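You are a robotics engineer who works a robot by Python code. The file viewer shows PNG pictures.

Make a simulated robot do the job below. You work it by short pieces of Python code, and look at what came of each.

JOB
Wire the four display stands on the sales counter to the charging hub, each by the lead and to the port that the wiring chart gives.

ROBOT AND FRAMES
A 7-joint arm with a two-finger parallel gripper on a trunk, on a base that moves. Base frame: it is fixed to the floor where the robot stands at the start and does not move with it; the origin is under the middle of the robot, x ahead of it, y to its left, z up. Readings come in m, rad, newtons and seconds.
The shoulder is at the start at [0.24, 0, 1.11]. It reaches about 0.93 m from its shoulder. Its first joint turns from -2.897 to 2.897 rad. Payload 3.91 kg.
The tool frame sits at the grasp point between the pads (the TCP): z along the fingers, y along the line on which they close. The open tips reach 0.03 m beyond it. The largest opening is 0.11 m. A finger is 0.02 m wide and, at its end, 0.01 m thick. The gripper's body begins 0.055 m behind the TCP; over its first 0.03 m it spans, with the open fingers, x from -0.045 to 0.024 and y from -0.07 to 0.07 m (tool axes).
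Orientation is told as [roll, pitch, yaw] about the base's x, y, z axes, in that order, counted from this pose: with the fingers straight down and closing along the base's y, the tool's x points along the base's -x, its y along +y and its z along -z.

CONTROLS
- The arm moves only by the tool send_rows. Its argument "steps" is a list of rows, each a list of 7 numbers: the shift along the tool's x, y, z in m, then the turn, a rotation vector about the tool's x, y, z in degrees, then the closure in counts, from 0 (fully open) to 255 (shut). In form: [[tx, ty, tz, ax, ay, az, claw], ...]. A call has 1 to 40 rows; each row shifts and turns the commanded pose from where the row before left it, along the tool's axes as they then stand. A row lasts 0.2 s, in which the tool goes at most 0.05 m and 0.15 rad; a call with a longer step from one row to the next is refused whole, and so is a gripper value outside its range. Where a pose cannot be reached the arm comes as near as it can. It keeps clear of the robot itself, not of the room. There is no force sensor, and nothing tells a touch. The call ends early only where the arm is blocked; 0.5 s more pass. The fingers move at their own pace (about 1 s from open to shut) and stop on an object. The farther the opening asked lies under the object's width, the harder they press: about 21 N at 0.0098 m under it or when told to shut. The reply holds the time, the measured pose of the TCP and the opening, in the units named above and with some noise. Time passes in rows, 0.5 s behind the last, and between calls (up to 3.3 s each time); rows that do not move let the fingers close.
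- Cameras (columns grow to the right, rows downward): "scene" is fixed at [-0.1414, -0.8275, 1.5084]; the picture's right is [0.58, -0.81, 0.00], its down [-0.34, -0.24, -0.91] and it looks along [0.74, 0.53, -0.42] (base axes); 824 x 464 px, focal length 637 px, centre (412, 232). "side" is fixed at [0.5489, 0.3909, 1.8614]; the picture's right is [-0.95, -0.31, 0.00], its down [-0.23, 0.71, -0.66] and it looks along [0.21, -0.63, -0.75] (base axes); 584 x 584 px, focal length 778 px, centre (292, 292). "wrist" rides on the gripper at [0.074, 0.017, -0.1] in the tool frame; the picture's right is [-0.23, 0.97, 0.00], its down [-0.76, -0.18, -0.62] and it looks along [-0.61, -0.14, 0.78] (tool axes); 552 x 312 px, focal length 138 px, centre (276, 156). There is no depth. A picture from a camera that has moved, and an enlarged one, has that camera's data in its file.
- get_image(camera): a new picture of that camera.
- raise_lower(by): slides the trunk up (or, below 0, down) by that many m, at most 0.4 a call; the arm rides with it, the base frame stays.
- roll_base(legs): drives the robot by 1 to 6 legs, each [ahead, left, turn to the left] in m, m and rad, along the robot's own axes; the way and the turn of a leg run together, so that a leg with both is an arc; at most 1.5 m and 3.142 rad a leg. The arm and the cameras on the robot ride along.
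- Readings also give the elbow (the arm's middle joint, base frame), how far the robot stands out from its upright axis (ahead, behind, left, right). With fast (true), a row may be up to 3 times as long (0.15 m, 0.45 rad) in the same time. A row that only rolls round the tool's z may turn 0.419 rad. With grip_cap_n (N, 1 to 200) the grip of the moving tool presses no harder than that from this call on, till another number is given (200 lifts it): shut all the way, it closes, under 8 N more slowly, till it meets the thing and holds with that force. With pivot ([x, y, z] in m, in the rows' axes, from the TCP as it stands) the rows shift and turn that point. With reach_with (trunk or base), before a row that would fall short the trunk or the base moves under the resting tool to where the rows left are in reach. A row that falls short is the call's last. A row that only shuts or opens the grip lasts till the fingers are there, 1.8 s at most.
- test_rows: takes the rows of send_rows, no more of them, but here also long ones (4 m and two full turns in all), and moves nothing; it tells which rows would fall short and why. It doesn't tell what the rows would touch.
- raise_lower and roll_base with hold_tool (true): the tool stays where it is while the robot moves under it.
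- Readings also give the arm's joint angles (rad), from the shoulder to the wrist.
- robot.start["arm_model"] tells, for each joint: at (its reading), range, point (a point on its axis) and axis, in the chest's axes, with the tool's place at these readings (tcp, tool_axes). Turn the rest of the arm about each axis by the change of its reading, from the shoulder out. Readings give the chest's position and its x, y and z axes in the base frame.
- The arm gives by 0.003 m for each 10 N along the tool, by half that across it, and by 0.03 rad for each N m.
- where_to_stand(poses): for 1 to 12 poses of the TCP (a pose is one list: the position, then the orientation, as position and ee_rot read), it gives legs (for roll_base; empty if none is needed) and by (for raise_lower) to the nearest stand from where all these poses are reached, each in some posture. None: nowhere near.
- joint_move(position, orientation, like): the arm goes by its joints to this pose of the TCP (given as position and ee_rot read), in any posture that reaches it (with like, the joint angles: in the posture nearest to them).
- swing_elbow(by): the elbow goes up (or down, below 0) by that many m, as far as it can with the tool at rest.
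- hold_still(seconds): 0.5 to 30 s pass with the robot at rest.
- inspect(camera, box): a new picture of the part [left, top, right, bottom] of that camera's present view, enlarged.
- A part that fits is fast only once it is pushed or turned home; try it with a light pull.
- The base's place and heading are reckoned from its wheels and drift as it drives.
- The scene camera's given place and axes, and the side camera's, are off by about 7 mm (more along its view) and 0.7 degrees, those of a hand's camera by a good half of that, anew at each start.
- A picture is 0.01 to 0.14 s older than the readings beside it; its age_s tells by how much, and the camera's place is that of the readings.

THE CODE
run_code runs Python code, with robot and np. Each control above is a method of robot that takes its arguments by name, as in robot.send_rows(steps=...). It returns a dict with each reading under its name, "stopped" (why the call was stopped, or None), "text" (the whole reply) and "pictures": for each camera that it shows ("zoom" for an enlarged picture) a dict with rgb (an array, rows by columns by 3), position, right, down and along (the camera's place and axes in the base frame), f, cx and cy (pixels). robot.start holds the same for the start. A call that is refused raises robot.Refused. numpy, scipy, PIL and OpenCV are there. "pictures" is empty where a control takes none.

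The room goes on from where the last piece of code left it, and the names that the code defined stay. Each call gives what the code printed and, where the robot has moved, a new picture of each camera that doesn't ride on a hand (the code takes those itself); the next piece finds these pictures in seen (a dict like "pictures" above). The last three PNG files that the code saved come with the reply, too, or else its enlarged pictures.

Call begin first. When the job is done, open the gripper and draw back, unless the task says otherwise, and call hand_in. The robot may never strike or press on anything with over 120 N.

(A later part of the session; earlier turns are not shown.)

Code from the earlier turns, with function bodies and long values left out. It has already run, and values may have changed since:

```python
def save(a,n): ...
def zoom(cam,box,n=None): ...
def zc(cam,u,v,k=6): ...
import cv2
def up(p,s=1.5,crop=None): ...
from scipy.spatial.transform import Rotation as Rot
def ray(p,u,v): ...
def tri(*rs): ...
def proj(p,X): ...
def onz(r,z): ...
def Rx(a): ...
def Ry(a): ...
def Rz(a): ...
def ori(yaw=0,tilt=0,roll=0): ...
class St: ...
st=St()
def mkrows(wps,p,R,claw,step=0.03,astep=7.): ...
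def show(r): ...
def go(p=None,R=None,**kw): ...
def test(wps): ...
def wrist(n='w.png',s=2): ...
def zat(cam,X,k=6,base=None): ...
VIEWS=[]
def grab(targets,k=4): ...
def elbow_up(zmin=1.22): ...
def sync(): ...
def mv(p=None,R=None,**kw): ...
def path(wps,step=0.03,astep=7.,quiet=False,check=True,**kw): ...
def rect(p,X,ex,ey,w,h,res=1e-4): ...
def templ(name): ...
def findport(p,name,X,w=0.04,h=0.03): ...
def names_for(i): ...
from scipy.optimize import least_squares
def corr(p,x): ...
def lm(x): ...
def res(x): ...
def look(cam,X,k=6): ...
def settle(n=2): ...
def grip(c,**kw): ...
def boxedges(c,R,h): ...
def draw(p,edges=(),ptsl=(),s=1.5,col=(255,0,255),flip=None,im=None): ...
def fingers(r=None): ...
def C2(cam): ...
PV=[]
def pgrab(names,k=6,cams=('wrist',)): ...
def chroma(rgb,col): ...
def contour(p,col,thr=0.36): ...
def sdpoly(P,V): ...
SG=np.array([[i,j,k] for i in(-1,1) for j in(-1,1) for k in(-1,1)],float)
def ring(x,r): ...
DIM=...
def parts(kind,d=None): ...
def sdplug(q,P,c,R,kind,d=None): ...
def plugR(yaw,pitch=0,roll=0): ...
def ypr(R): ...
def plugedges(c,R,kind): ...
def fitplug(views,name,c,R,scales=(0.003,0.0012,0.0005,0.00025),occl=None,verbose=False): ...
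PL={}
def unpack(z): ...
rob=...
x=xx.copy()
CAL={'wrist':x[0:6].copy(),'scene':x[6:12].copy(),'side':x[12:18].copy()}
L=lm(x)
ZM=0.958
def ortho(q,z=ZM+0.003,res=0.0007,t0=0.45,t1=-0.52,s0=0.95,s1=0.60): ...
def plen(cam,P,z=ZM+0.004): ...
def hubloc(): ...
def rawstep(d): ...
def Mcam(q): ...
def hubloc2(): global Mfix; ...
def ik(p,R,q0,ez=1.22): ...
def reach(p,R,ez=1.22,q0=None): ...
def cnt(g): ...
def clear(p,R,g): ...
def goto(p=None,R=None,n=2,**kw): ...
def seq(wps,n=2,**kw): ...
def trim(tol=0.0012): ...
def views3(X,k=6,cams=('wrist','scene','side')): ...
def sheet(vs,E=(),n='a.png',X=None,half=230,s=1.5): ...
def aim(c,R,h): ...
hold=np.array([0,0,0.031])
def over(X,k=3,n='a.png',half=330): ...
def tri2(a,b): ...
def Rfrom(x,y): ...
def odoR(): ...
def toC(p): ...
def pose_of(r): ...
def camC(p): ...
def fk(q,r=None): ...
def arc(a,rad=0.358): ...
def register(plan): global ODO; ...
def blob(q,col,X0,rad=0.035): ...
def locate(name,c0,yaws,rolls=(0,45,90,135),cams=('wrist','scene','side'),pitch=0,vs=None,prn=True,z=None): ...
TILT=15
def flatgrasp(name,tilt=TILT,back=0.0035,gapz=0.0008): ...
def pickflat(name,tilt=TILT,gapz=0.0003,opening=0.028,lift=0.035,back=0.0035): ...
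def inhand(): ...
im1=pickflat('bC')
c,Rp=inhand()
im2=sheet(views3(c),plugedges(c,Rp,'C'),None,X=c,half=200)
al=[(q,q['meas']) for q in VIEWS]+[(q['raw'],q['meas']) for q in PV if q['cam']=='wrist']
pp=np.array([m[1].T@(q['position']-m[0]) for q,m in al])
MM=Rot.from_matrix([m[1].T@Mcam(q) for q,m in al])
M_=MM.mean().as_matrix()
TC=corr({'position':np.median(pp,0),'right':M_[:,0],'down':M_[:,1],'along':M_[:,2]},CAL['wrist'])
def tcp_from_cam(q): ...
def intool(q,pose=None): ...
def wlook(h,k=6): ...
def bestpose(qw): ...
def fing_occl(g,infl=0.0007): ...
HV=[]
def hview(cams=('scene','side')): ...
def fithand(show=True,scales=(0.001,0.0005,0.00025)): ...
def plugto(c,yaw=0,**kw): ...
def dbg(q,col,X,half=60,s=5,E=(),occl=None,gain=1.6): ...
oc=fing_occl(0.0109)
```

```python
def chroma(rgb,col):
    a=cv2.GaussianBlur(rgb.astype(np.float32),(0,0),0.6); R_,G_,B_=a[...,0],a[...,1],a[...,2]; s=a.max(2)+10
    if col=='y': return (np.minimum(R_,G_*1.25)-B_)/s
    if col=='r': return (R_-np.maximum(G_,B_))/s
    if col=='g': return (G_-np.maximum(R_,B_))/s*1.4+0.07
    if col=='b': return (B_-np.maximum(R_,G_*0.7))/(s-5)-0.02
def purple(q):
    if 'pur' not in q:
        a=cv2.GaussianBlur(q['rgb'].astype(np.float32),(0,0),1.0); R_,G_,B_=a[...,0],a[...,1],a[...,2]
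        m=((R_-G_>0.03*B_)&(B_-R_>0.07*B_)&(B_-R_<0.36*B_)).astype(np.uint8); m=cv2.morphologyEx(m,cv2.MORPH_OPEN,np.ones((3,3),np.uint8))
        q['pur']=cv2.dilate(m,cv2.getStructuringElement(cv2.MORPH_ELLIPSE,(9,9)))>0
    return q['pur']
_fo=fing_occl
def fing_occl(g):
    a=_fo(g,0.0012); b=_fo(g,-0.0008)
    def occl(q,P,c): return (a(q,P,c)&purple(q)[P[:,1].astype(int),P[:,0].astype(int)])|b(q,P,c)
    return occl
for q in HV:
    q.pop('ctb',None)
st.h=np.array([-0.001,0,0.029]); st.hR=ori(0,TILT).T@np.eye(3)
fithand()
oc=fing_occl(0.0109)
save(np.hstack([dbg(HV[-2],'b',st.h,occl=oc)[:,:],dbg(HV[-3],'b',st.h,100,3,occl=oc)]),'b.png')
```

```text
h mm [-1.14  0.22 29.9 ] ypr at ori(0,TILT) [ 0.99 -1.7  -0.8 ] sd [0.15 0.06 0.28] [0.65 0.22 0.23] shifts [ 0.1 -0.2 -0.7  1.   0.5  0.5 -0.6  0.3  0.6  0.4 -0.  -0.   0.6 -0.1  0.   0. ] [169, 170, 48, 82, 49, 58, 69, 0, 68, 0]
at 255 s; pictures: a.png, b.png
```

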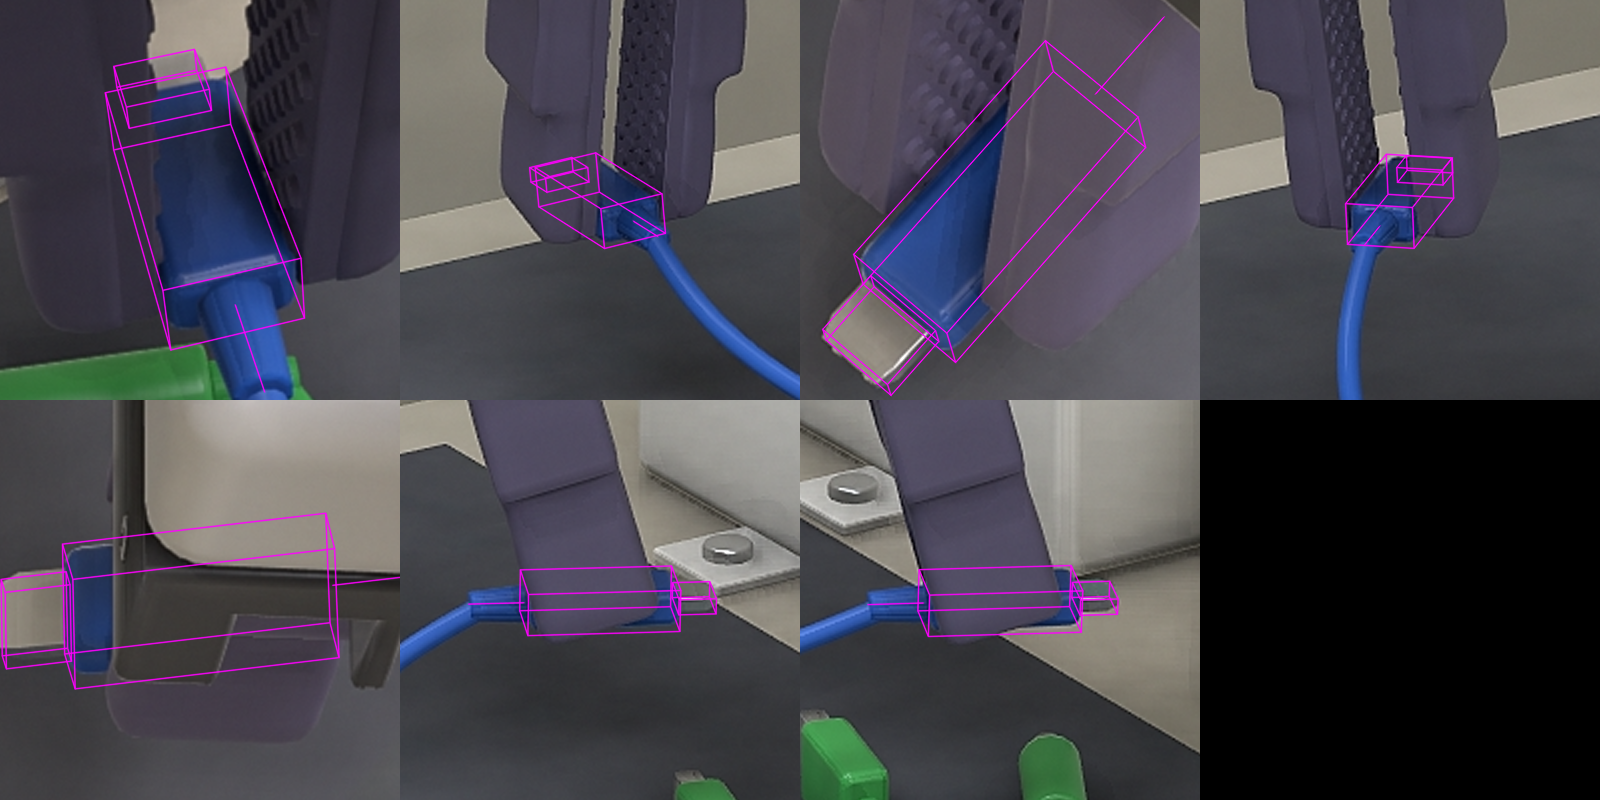

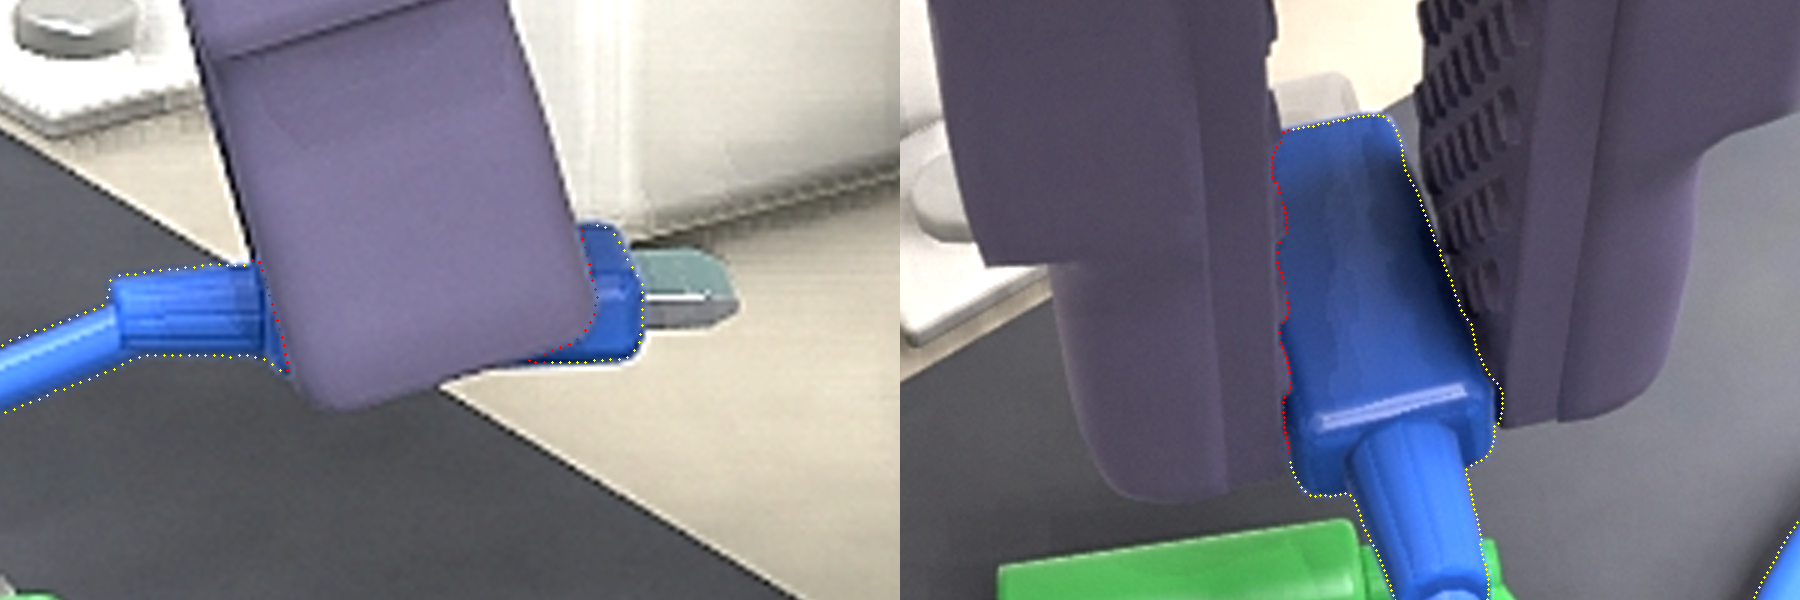

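```python
FY=0.35  # yaw of the socket axes in the counter frame, degrees
AX=Rz(FY)[:,0]
MET={'A':[.0095,.012,.0046],'C':[.0067,.0084,.0027],'B':[.009,.0045,.0045]}
def tipH(): return st.h+st.hR[:,0]*(0.013+MET[st.name[1]][0])
def Rins():
    pit=ypr(ori(0,TILT)@st.hR)[1]; return ori(FY,TILT-pit)
def standoff(n,d,dz=0.,dt=0.):
    R=Rins(); return L[n]-AX*d+[0,dt,dz]-R@tipH(),R
goto(*standoff('wat',0.03),astep=5); elbow_up(1.2); goto(*standoff('wat',0.012),step=0.01); trim()
qw=wlook(tipH(),3); E=[(L['wat']+[0,a,b],L['wat']+[0,c,d]) for a,b,c,d in[(-.0048,-.002,.0048,-.002),(-.0048,.002,.0048,.002),(-.0048,-.002,-.0048,.002),(.0048,-.002,.0048,.002)]]
save(draw(qw,E,s=2),'a.png'); sheet([look(c,L['wat']) for c in('scene','side')],E,'b.png',X=L['wat']-[0.015,0,0],half=300)
```

```text
t 256.5 p [0.8475 0.1906 1.0226] err mm [-0.8719 -0.362  -1.4496] rot err [-0.06  0.19  0.04] gap 0.0109 q [-1.021, 1.672, 1.375, 1.691, 1.625, 1.525, 2.466] elb [0.49 0.39 1.15]  
t 259.1 p [0.8656 0.1918 1.023 ] err mm [-0.7873  0.7148 -1.0496] rot err [-0.22  0.14 -0.18] gap 0.0109 q [-0.97, 2.093, 1.803, 1.62, 1.204, 1.098, 2.564] elb [0.48 0.34 1.28]  
t 259.8 p [0.8675 0.1898 1.0223] err mm [ 1.1386 -1.2219 -1.7496] rot err [-0.06  0.14 -0.13] gap 0.0109 q [-0.972, 2.066, 1.78, 1.618, 1.234, 1.119, 2.553] elb [0.49 0.35 1.27]
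at 260 s; pictures: scene, side, a.png, b.png
```

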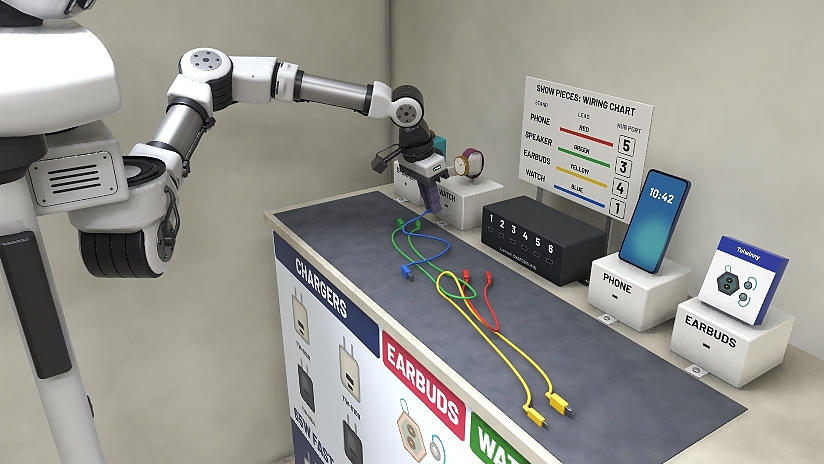

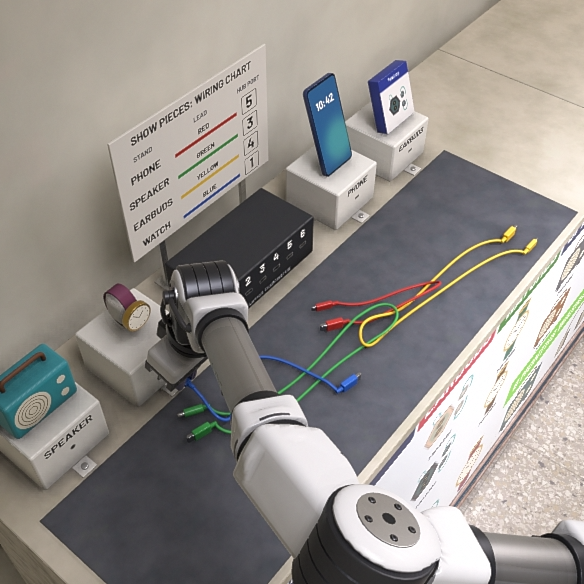

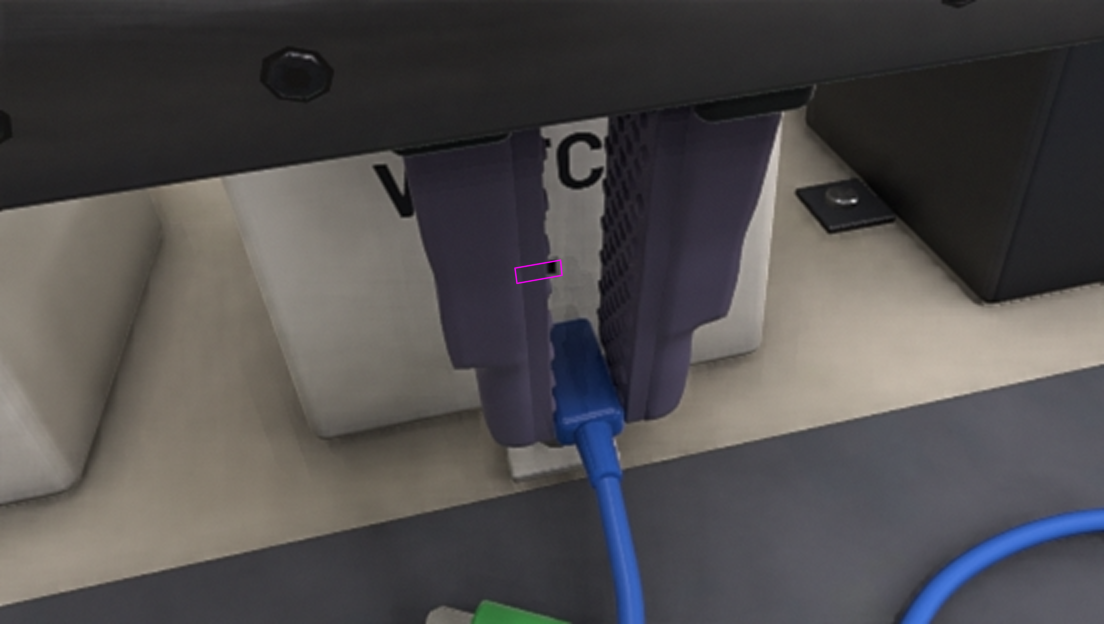

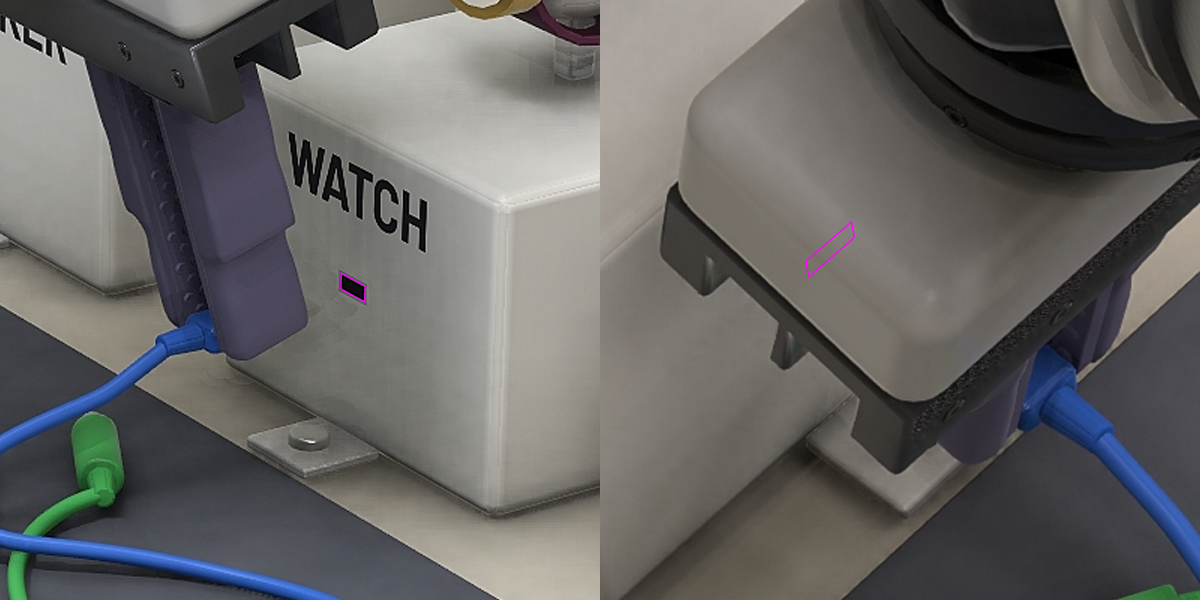

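```python
EYf=-Rz(FY)[:,1]; EZf=np.array([0,0,-1.]); TW,TH,TR=0.07,0.05,2e-4
def faceimg(q,n,w=TW,h=TH): return rect(q,L[n]+[0,0,0.012],EYf,EZf,w,h,TR).astype(np.float32).mean(2)
FT={}
for n,i in dict(wat=7,pho=13,ear=16,spk=12,h1=3,h3=0,h4=0,h5=0).items():
    q=corr(corr(VIEWS[i],CAL['wrist']),x[30+6*i:36+6*i]); uv,sc,Y,_=findport(q,n,L[n],0.03,0.02)
    q['position']=q['position']+(L[n]-Y); FT[n]=cv2.GaussianBlur(faceimg(q,n),(0,0),0.6); print(n,round(sc,2),((Y-L[n])*1e3).round(2))
def handmask(qt,g,plug=True):
    H_,W_=qt['rgb'].shape[:2]; m=np.zeros((H_,W_),np.uint8)
    def add(V):
        V=V[(V-qt['position'])@qt['along']>0.005]; cv2.fillConvexPoly(m,cv2.convexHull(np.clip(proj(qt,V),-5000,5000).astype(np.int32)),255)
    for sg in(-1,1):
        add(np.array([0,sg*(g/2+0.0052),0.0])+SG*[0.011,0.0062,0.0315])
        add(np.array([0,sg*(g/2+0.008),-0.01])+SG*[0.012,0.009,0.021]); add(np.array([0,sg*(g/2+0.011),-0.04])+SG*[0.013,0.012,0.018])
    add(np.array([0,0,-0.07])+SG*[0.024,0.062,0.017])
    if plug:
        k=st.name[1]; add(st.h+(SG*(DIM[k][:3]/2+0.0005))@st.hR.T); add(st.h+(SG*(np.array(MET[k])/2+0.0004)+[0.013+MET[k][0]/2,0,0])@st.hR.T)
    return m
def facefind(qw,n,g):
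    "pixel of the socket's centre in the wrist picture qw"
    o=dict(qw); o['rgb']=np.repeat((255-handmask(intool(qw),g))[...,None],3,2)
    im=faceimg(qw,n); ok=(np.abs(faceimg(o,n)-255)<2)
    T=FT[n]; K=22; H_,W_=im.shape; ok[:K]=ok[-K:]=False; ok[:,:K]=ok[:,-K:]=False
    im=cv2.GaussianBlur(im,(0,0),0.6); w=ok.astype(np.float32)
    def hp(a,w): return a-cv2.GaussianBlur(a*w,(0,0),14)/(cv2.GaussianBlur(w,(0,0),14)+1e-3)
    a=hp(im,w); ys,xs=np.nonzero(ok); av=a[ys,xs]; av=av-av.mean(); S_=np.zeros((2*K+1,2*K+1)); Tb=hp(T,np.ones_like(T))
    for j in range(-K,K+1):
        for i in range(-K,K+1):
            b=Tb[ys-j,xs-i]; b=b-b.mean(); S_[j+K,i+K]=av@b/np.sqrt((av@av)*(b@b))
    j,i=np.unravel_index(S_[1:-1,1:-1].argmax(),(2*K-1,2*K-1)); j+=1;i+=1
    par=lambda a,b,c:(a-c)/(2*(a-2*b+c))
    di=i-K+par(*S_[j,i-1:i+2]); dj=j-K+par(*S_[j-1:j+2,i])
    st.dbg=np.hstack([im*ok,np.roll(T,(int(round(dj)),int(round(di))),(0,1))*ok])
    return proj(qw,L[n]+EYf*di*TR+EZf*dj*TR),S_.max()
def offset(n,cams=('scene','side'),prn=True):
    "tip minus socket centre, along (axis, t, z), in mm"
    g=st.last['finger_gap']; qw=wlook(tipH()+[-0.008,0,-0.008],5); p,R=bestpose(qw); col,kind=st.name
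    uv,sc=facefind(qw,n,g); qt=intool(qw); oc=fing_occl(g); FX=[]
    for c in cams:
        q=look(c,p+R@st.h); q2=intool(q,(p,R)); P=contour(q2,col)
        if len(P): P=P[np.abs(sdplug(q2,P,st.h,st.hR,kind))<0.003]
        if len(P): P=P[~oc(q2,P,st.h)]
        if len(P)>20: FX.append((q2,P))
    z=np.zeros(3+2*len(FX)); depth=(R.T@(L[n]-p)-qt['position'])@qt['along']
    for s in(0.001,0.0004,0.0002):
        sel=[P[np.abs(sdplug(q,P,st.h+R.T@z[:3]*1e-3,st.hR,kind))<3*s+0.0003] for q,P in FX]
        def f(z):
            d=z[:3]*1e-3; out=[z[:3]/0.7,z[3:]/0.25]
            if sc>0.6: out.append((proj(qt,R.T@(L[n]-p-d))-uv)*depth/qt['f']/0.00012)
            for i,((q,_),P) in enumerate(zip(FX,sel)):
                if len(P): out.append(rob(sdplug(q,P,st.h+R.T@d+(q['right']*z[3+2*i]+q['down']*z[4+2*i])*1e-3,st.hR,kind)/s)*0.7)
            return np.concatenate(out)
        z=least_squares(f,z,jac=lambda z:np.stack([(f(z+e*0.01)-f(z-e*0.01))/0.02 for e in np.eye(len(z))],1),max_nfev=12).x
    e=Rz(FY).T@(p+z[:3]*1e-3+R@tipH()-L[n])*1e3
    if prn: print('tip-socket',e.round(2),'ncc',round(sc,2),'vs reading',z[:3].round(2),'cam shifts',z[3:].round(2),[len(P) for P in sel],'plug ypr',ypr(R@st.hR).round(1))
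    st.qw=qw; st.true=(p+z[:3]*1e-3,R); return e
e=offset('wat'); save(st.dbg,'a.png')
e=offset('wat',cams=('scene',)); e=offset('wat',cams=('side',)); e=offset('wat',cams=())
```

```text
wat 0.98 [0.  0.  0.1]
pho 0.97 [ 0.   0.1 -0.1]
ear 0.97 [0. 0. 0.]
spk 0.97 [0. 0. 0.]
h1 0.83 [0.  0.3 0. ]
h3 0.83 [0. 0. 0.]
h4 0.82 [0. 0. 0.]
h5 0.83 [0. 0. 0.]
tip-socket [-12.41  -1.41  -1.37] ncc 0.97 vs reading [-1.42 -0.53  0.62] cam shifts [-0.13 -0.34 -0.07 -0.07] [51, 77] plug ypr [ 1.2 -0.2 -0.9]
tip-socket [-12.46  -1.41  -1.35] ncc 0.97 vs reading [-1.47 -0.53  0.63] cam shifts [-0.09 -0.32] [49] plug ypr [ 1.2 -0.2 -0.9]
tip-socket [-11.83  -1.55  -1.93] ncc 0.97 vs reading [-0.83 -0.66  0.06] cam shifts [ 0.18 -0.01] [76] plug ypr [ 1.2 -0.2 -0.9]
tip-socket [-11.3   -1.57  -2.3 ] ncc 0.97 vs reading [-0.31 -0.69 -0.32] cam shifts [] [] plug ypr [ 1.2 -0.2 -0.9]
at 260 s; pictures: a.png
```

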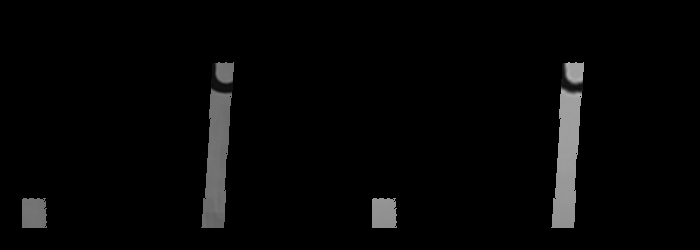

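```python
def nudge(d,step=0.003):
    "shift by d mm along (axis,t,z)"
    return goto(st.p+Rz(FY)@np.array(d,float)*1e-3,step=step,quiet=True,check=False)
def align(n,dist=3.0,tol=0.4,it=6,e=None):
    e=offset(n) if e is None else e
    for k in range(it):
        if max(abs(e[1]),abs(e[2]))<tol and abs(e[0]+dist)<1.2: break
        gain=1.0 if k==0 else 0.7
        nudge([-dist-e[0] if abs(e[0]+dist)>0.8 else 0,-gain*e[1],-gain*e[2]]); e=offset(n)
    return e
def portE(n):
    a,b=(.0068,.003) if n[0]=='h' else ((.0028,.0028) if n=='spk' else (.0048,.002))
    C_=[L[n]+EYf*i*a+EZf*j*b for i,j in((-1,-1),(1,-1),(1,1),(-1,1))]; return [(C_[i],C_[(i+1)%4]) for i in range(4)]
def insview(n,name='a.png'):
    qw=wlook(tipH(),6); vs=[look(c,L[n]) for c in('scene','side')]
    a=cv2.resize(qw['rgb'],None,fx=2.2,fy=2.2,interpolation=cv2.INTER_CUBIC)[::-1,::-1][60:620,330:890]
    a=np.clip(a*1.4,0,255).astype(np.uint8)
    im=np.hstack([a,sheet(vs,(),None,X=L[n]-[0.018,0,0],half=280,s=2)])
    if name: save(im,name)
    return im
e=align('wat',e=np.array([-12.2,-1.45,-1.5])); insview('wat'); save(st.dbg,'b.png')
```

```text
tip-socket [-3.95  0.44  1.85] ncc 0.96 vs reading [-0.21 -0.43  0.4 ] cam shifts [-0.02 -0.3  -0.17 -0.24] [49, 74] plug ypr [ 1.8  0.2 -0.5]
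tip-socket [-3.49  1.2   0.73] ncc 0.96 vs reading [-0.26 -1.61  0.08] cam shifts [ 0.03 -0.29 -0.16 -0.28] [45, 76] plug ypr [ 1.8  0.2 -0.5]
tip-socket [-3.11 -0.42  0.65] ncc 0.92 vs reading [-0.81  0.06  0.24] cam shifts [-0.09 -0.27 -0.16 -0.18] [48, 73] plug ypr [ 1.8  0.1 -0.6]
tip-socket [-2.05 -0.8  -0.35] ncc 0.89 vs reading [-1.22 -0.9   0.39] cam shifts [-0.15 -0.19 -0.08 -0.09] [47, 74] plug ypr [ 1.8  0.2 -0.5]
tip-socket [-3.14 -0.32 -0.53] ncc 0.91 vs reading [-0.26 -0.63  0.06] cam shifts [ 0.   -0.26 -0.14 -0.27] [48, 76] plug ypr [ 1.8  0.1 -0.5]
tip-socket [-2.5   0.59  0.52] ncc 0.96 vs reading [-0.43 -1.06  0.21] cam shifts [-0.02 -0.27 -0.16 -0.25] [47, 78] plug ypr [ 1.8  0.1 -0.5]
at 265 s; pictures: scene, side, a.png, b.png
```

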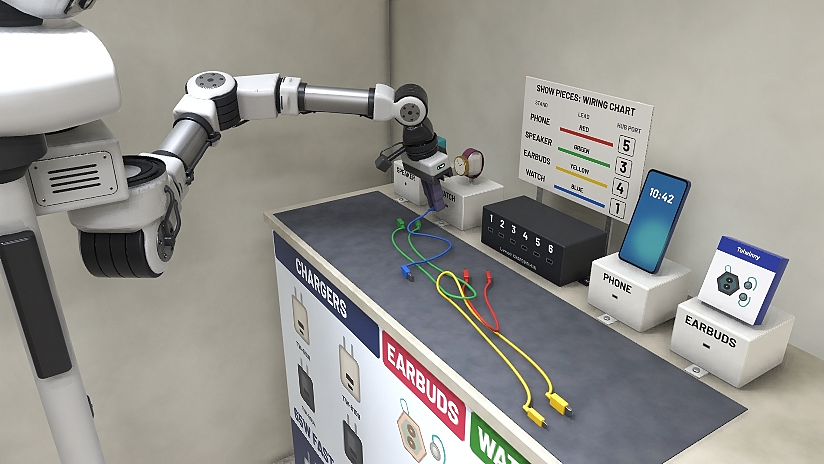

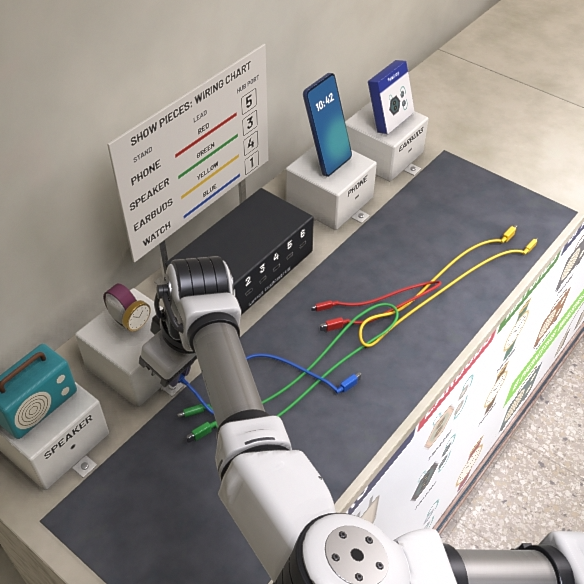

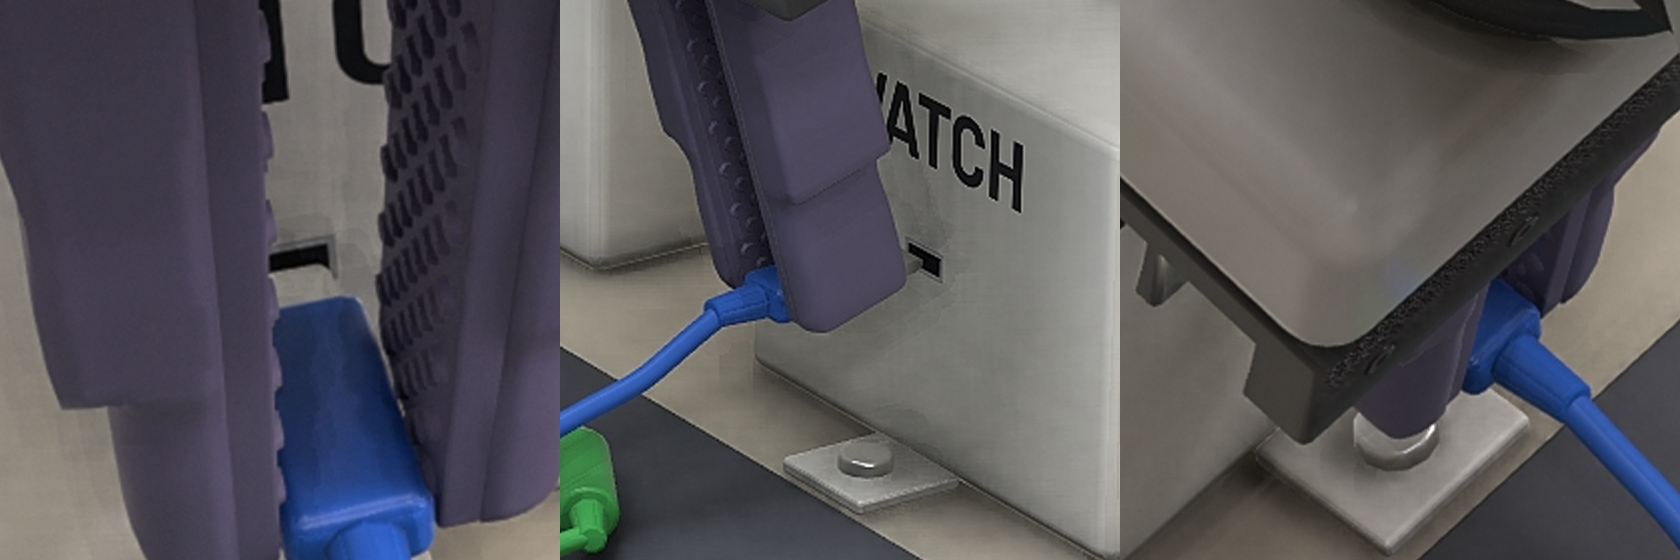

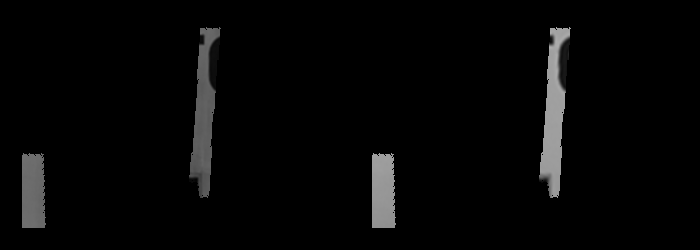

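```python
cum=-2.5
for d in ([2.5,-0.3,-0.3],[2,0,0],[2,0,0]):
    nudge(d,0.001); cum+=d[0]; print('aim',cum,end=' '); e=offset('wat')
insview('wat')
```

```text
aim 0.0 tip-socket [-0.32  0.49 -0.77] ncc 0.95 vs reading [ 0.01 -0.09 -0.21] cam shifts [ 0.02 -0.24 -0.19 -0.3 ] [49, 74] plug ypr [ 1.7  0.  -0.6]
aim 2.0 tip-socket [ 0.64  0.28 -0.89] ncc 0.95 vs reading [ 0.   -0.44  0.24] cam shifts [ 0.06 -0.36 -0.2  -0.34] [47, 73] plug ypr [ 1.7  0.  -0.6]
aim 4.0 tip-socket [ 1.94  0.19 -0.97] ncc 0.94 vs reading [-0.09 -0.13  1.42] cam shifts [-0.06 -0.35 -0.14 -0.27] [50, 70] plug ypr [ 1.9 -0.3 -0.5]
at 268 s; pictures: scene, side, a.png
```

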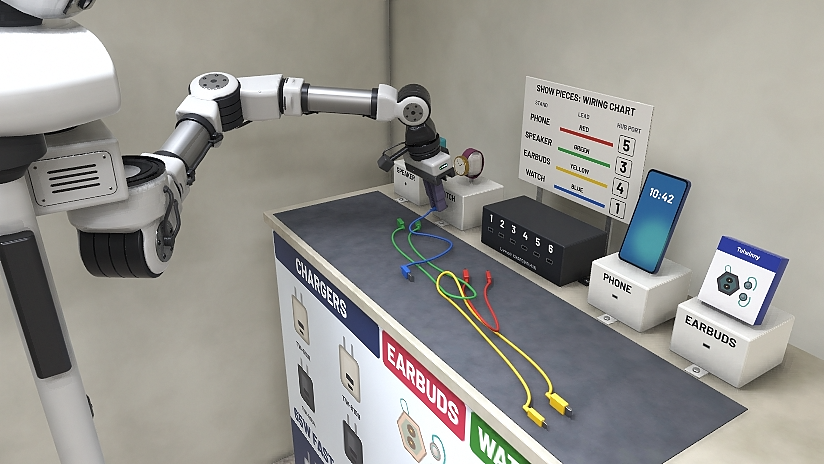

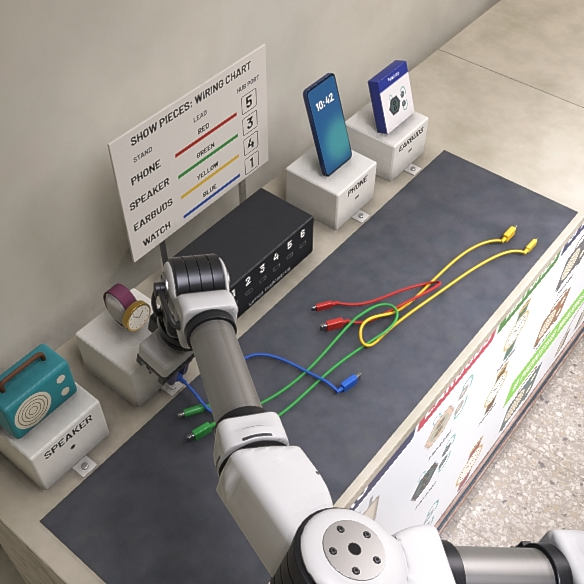

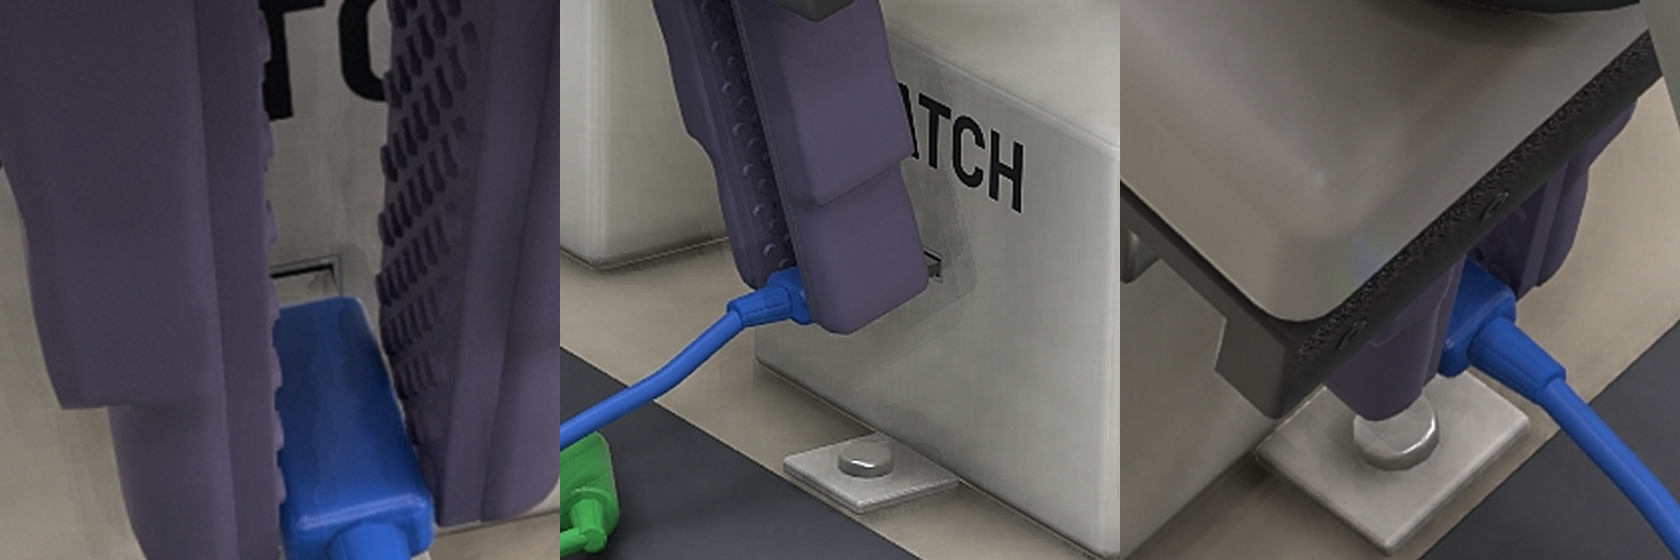

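```python
for d in ([1,0,0.8],[2,0,0],[2,0,0]):
    nudge(d,0.001); cum+=d[0]; print('aim',cum,end=' '); e=offset('wat')
insview('wat')
```

```text
aim 5.0 tip-socket [ 2.76 -0.04 -0.66] ncc 0.92 vs reading [-1.46  0.32  0.06] cam shifts [-0.18 -0.2  -0.14 -0.04] [52, 71] plug ypr [ 1.9 -0.3 -0.6]
aim 7.0 tip-socket [ 3.22  0.01 -0.65] ncc 0.92 vs reading [-0.63 -0.38 -0.62] cam shifts [-0.03 -0.18 -0.21 -0.14] [48, 71] plug ypr [ 1.8 -0.7 -0.5]
aim 9.0 tip-socket [ 4.03  0.16 -0.76] ncc 0.85 vs reading [-0.3  -0.93  0.03] cam shifts [-0.03 -0.24 -0.24 -0.18] [48, 71] plug ypr [ 1.8 -0.7 -0.5]
at 270 s; pictures: scene, side, a.png
```

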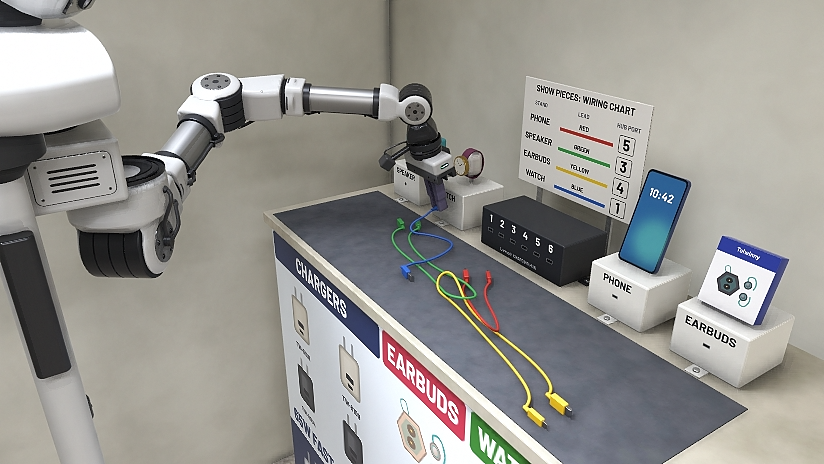

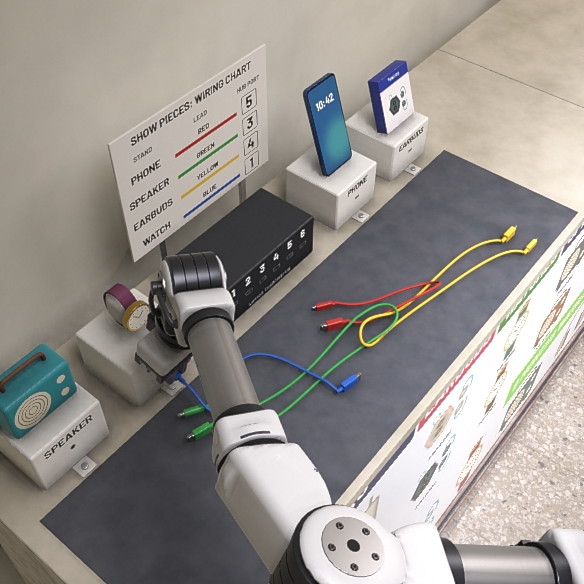

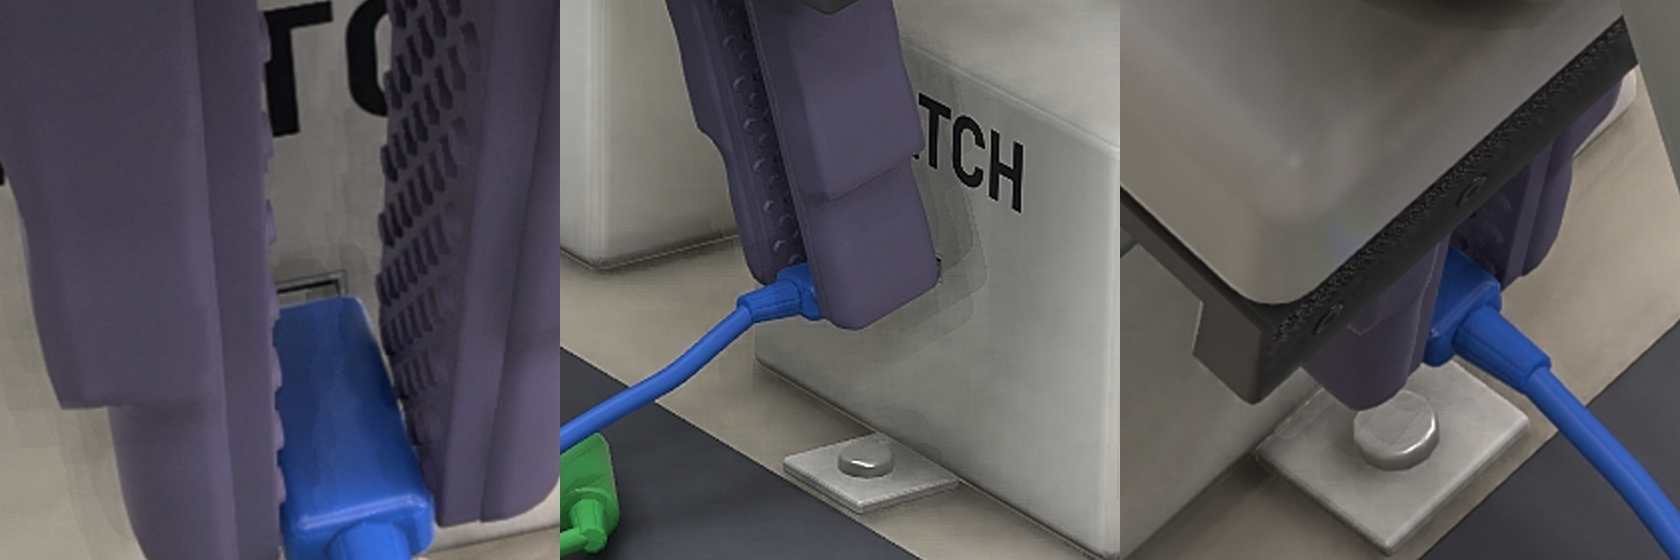

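```python
def slip():
    q=intool(wlook(st.h)); col,kind=st.name; P=contour(q,col); P=P[np.abs(sdplug(q,P,st.h,st.hR,kind))<0.002]; P=P[~fing_occl(st.last['finger_gap'])(q,P,st.h)]
    z=np.zeros(1)
    for s in(0.0006,0.0002): z=least_squares(lambda z:rob(sdplug(q,P,st.h+st.hR[:,0]*z[0]*1e-3,st.hR,kind)/s),z,diff_step=None,jac=lambda z:((rob(sdplug(q,P,st.h+st.hR[:,0]*(z[0]+.01)*1e-3,st.hR,kind)/s)-rob(sdplug(q,P,st.h+st.hR[:,0]*(z[0]-.01)*1e-3,st.hR,kind)/s))/.02)[:,None]).x
    return round(float(z[0]),2)
for d in ([1.5,0,0],[1.5,0,0],[1.5,0,0]):
    nudge(d,0.001); cum+=d[0]; print('aim',cum,'slip',slip(),end=' '); e=offset('wat')
    if e[0]>6.3: break
insview('wat')
```

```text
aim 10.5 slip 0.09 tip-socket [ 7.06  0.44 -0.78] ncc 0.71 vs reading [-0.13 -0.27  0.31] cam shifts [ 0.04 -0.21 -0.05 -0.33] [47, 73] plug ypr [ 1.8 -0.7 -0.5]
at 271 s; pictures: scene, side, a.png
```

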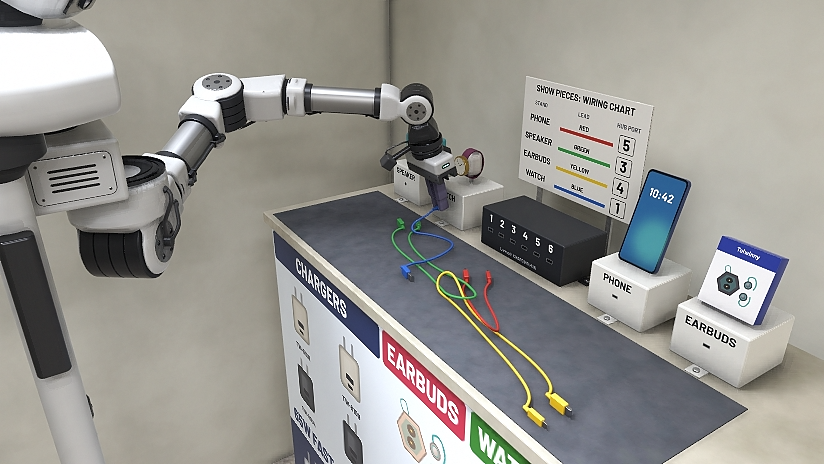

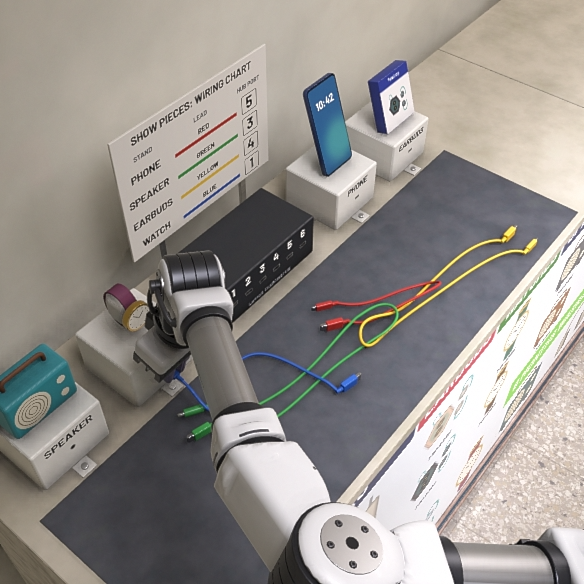

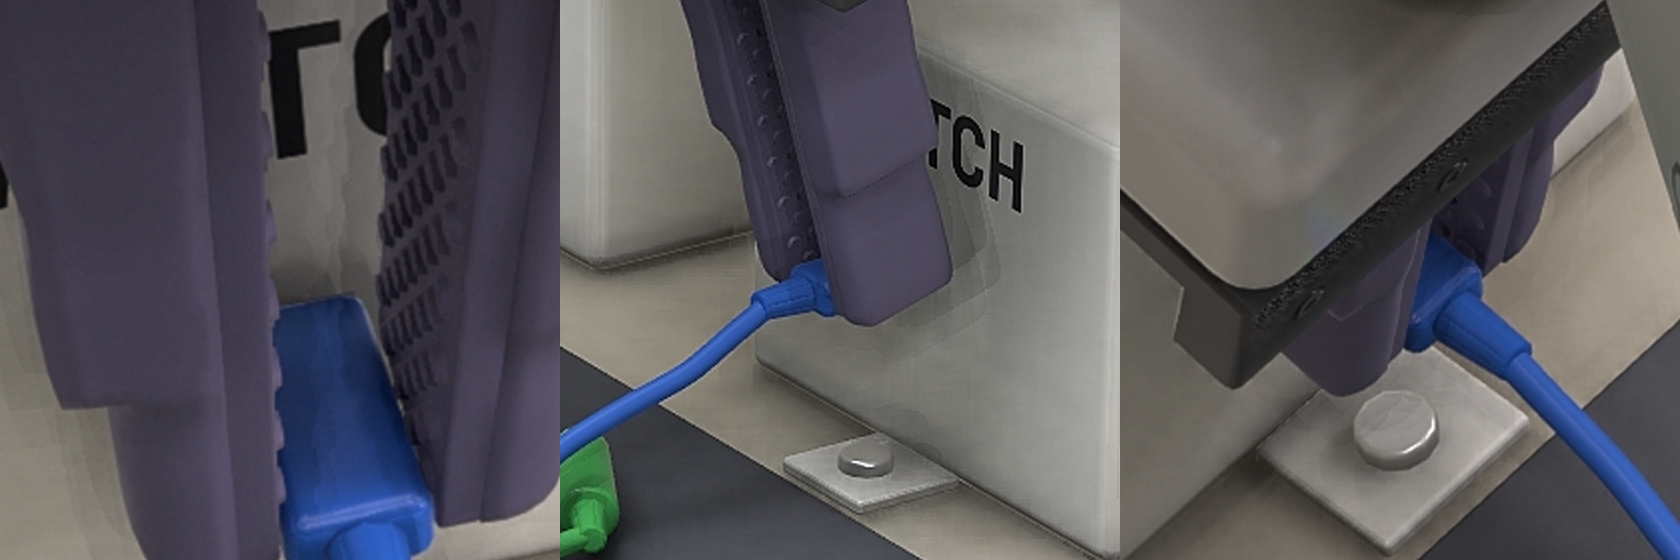

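```python
for d in (1.5,-4.5,-2.5,2.0):
    nudge([d,0,0],0.001); cum+=d; print('aim',cum,'slip',slip(),end=' '); e=offset('wat')
grip(cnt(0.02))
goto(st.p-st.R[:,2]*0.03-AX*0.004,step=0.008)
goto([0.80,0.13,1.07],ori(20,15)); grip(cnt(0.06))
im=locate('bC',L['wat']-AX*0.013,0,(0,)); print((PL['bC'][0]-L['wat'])*1e3); save(im,'a.png')
```

```text
aim 12.0 slip 0.09 tip-socket [ 7.32  0.45 -0.79] ncc 0.73 vs reading [-0.27 -0.44  0.83] cam shifts [-0.01 -0.21 -0.   -0.31] [46, 72] plug ypr [ 1.7 -1.  -0.6]
aim 7.5 slip 0.09 tip-socket [ 7.18  0.48 -0.7 ] ncc 0.73 vs reading [-0.   -0.06  0.26] cam shifts [ 0.09 -0.28 -0.08 -0.39] [48, 71] plug ypr [ 1.7 -0.1 -0.5]
aim 5.0 slip 0.12 tip-socket [ 7.34  0.37 -0.52] ncc 0.73 vs reading [-0.63  0.05  0.34] cam shifts [-0.08 -0.12 -0.02 -0.17] [47, 72] plug ypr [ 1.7  0.3 -0.7]
aim 7.0 slip 0.1 tip-socket [ 7.19  0.47 -0.67] ncc 0.74 vs reading [-0.21  0.06  0.25] cam shifts [ 0.01 -0.22 -0.08 -0.32] [48, 72] plug ypr [ 1.7  0.1 -0.7]
gap 0.02
t 277.6 p [0.8707 0.1922 1.0528] err mm [-1.7787  0.063  -0.333 ] rot err [ 0.11 -0.15  0.32] gap 0.02 q [-0.983, 1.904, 1.545, 1.569, 1.408, 1.358, 2.527] elb [0.5  0.36 1.23]  
t 279.0 p [0.8004 0.13   1.0693] err mm [ 0.3639 -0.0475 -0.7   ] rot err [ 0.13 -0.21  0.13] gap 0.02 q [-0.988, 1.916, 1.426, 1.826, 1.449, 1.525, 1.927] elb [0.49 0.36 1.24]  
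gap 0.0603
bC [0.8955 0.1912 0.9948] [  0.7   1.4 -22.2] [60, 43, 124]
[-12.2557  -0.6812  -0.9131]
at 280 s; pictures: scene, side, a.png
```

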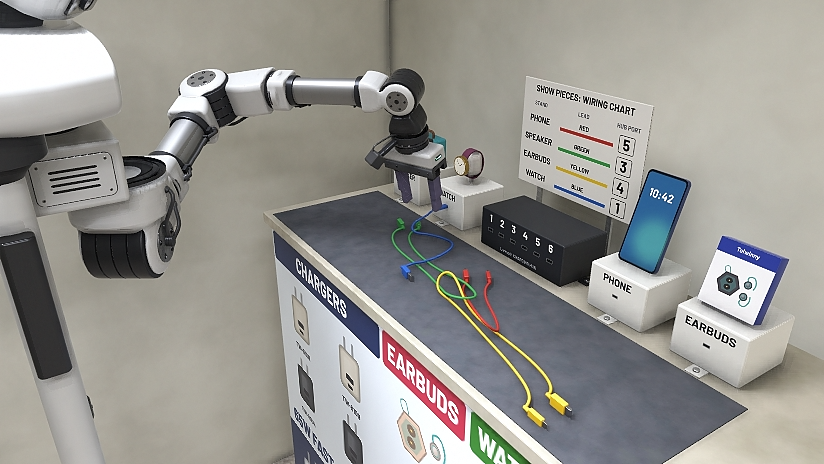

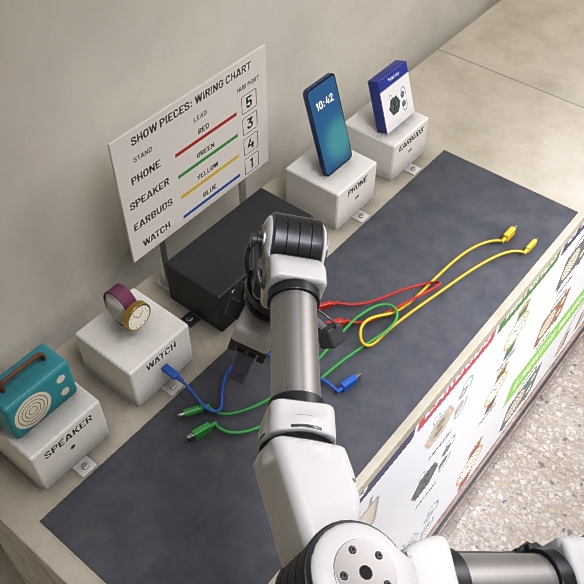

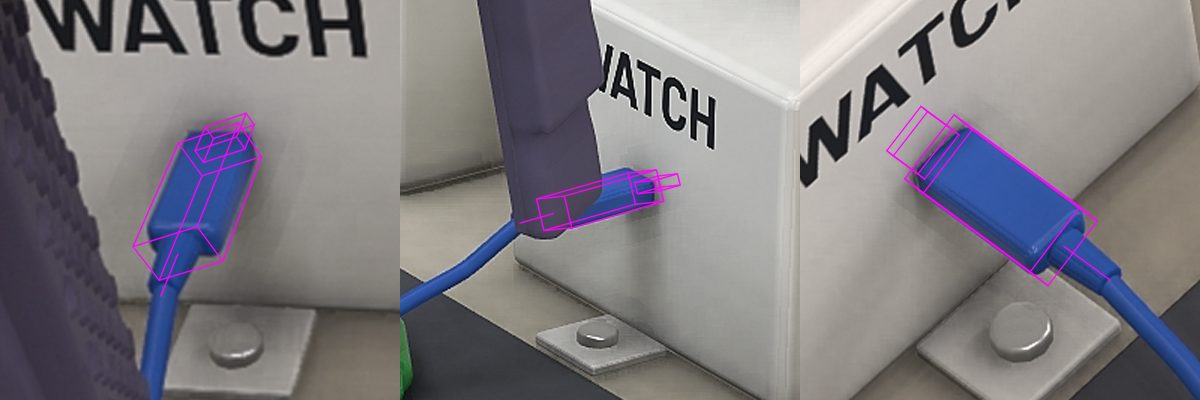

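```python
def fitplug(views,name,c,R,scales=(0.003,0.0012,0.0005,0.00025),onmat=False,ret=False):
    col,kind=name; c0=np.array(c,float); R_0=R; nv=len(views); z=np.zeros(6+2*nv)
    sig=np.repeat([0.8 if q['cam']=='wrist' else 0.45 for q in views],2)
    def unp(z):
        cams=[]
        for i,q in enumerate(views):
            o=dict(q); o['position']=q['position']+(q['right']*z[6+2*i]+q['down']*z[7+2*i])*1e-3; cams.append(o)
        return c0+z[:3]*1e-3,R_0@Rot.from_rotvec(z[3:6]*0.1).as_matrix(),cams
    ALL=[]
    for q in views:
        P=contour(q,col); P=P[np.linalg.norm(P-proj(q,c0),axis=1)<0.035*q['f']/((c0-q['position'])@q['along'])]
        if len(P): P=P[~purple(q)[P[:,1].astype(int),P[:,0].astype(int)]]
        ALL.append(P)
    for s in scales:
        c,R,cams=unp(z); Ps=[P[np.abs(sdplug(q,P,c,R,kind))<3*s] if len(P) else P for q,P in zip(cams,ALL)]
        def f(z):
            c,R,cams=unp(z); out=[rob(sdplug(q,P,c,R,kind)/s)*0.7 for q,P in zip(cams,Ps) if len(P)]+[z[:6]*0.03,z[6:]/sig]
            if onmat:
                hh=0.0055 if kind=='B' else (np.abs(R[2])@({'A':[.013,.008,.0045],'C':[.013,.006,.0035]}[kind]))
                out.append([(c[2]-ZM-hh)/0.0006,R[2,0]/0.05])
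            return np.concatenate(out)
        z=least_squares(f,z,max_nfev=12,jac=lambda z:(lambda f0:np.stack([(f(z+e*0.01)-f0)/0.01 for e in np.eye(len(z))],1))(f(z))).x
    c,R,cams=unp(z); inl=[int((np.abs(sdplug(q,P,c,R,kind))<0.0003).sum()) if len(P) else 0 for q,P in zip(cams,Ps)]
    return c,R,inl,cams,z[6:]
def locate(name,c0,yaws,rolls=(0,45,90,135),cams=('wrist','scene','side'),pitch=0,vs=None,onmat=True):
    c0=np.array(c0,float); vs=vs or views3(c0,6,cams); best=None
    starts=[onz(ray(q,*b),c0[2]) for q,b in[(q,blob(q,name[0],c0)) for q in vs] if b is not None]
    cs=np.median(starts,0) if starts else c0
    if len(starts)==2 and np.linalg.norm(starts[0]-starts[1])>0.006: cs=starts[0]
    for y in np.atleast_1d(yaws):
        for ro in rolls:
            r_=fitplug(vs,name,cs,plugR(y,pitch,ro),onmat=onmat)
            if best is None or sum(r_[2])>sum(best[2]): best=r_
    PL[name]=best[:2]; st.shifts=best[4]; st.cams=best[3]
    print(name,best[0],ypr(best[1]).round(1),best[2],best[4].round(1))
    return sheet(best[3],plugedges(*best[:2],name[1]),None,X=best[0],half=200)
c0=tri2((406,272),(349,382))[0]; print(c0)
goto([0.70,0.03,1.04],ori(-40,0)); elbow_up(1.2)
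save(locate('bA',[c0[0],c0[1],0.966],(-100,-80),(70,110)),'a.png')
c=PL['bA'][0]; y=ypr(PL['bA'][1])[0]
for ro in(-20,20):
    for ez in(1.12,1.22): reach(aim(c,ori(y,0,ro),hold),ori(y,0,ro),ez)
```

```text
[0.7075 0.0338 0.9674]
t 282.4 p [0.7015 0.0307 1.0413] err mm [1.5409 0.7486 1.3   ] rot err [ 0.18 -0.23 -0.04] gap 0.0603 q [-0.874, 1.813, 1.361, 2.002, 1.267, 1.656, 2.684] elb [0.53 0.35 1.21]  
bA [0.7081 0.0344 0.9657] [-101.6    0.3  -88.7] [159, 92, 41] [-0.4 -0.3  0.6  0.2 -0.3 -0.2]
q [-0.64  1.43  1.23  2.06  1.22  2.01  3.  ] err 11.314 elb [0.58 0.29 1.07]
q [-0.64  1.43  1.23  2.06  1.22  2.01  3.  ] err 11.314 elb [0.58 0.29 1.07]
q [-0.93  2.16  1.71  2.48  1.91  1.    3.  ] err 5.505 elb [0.48 0.32 1.31]
q [-0.93  2.16  1.71  2.48  1.91  1.    3.  ] err 5.505 elb [0.48 0.32 1.31]
at 282 s; pictures: scene, side, a.png
```

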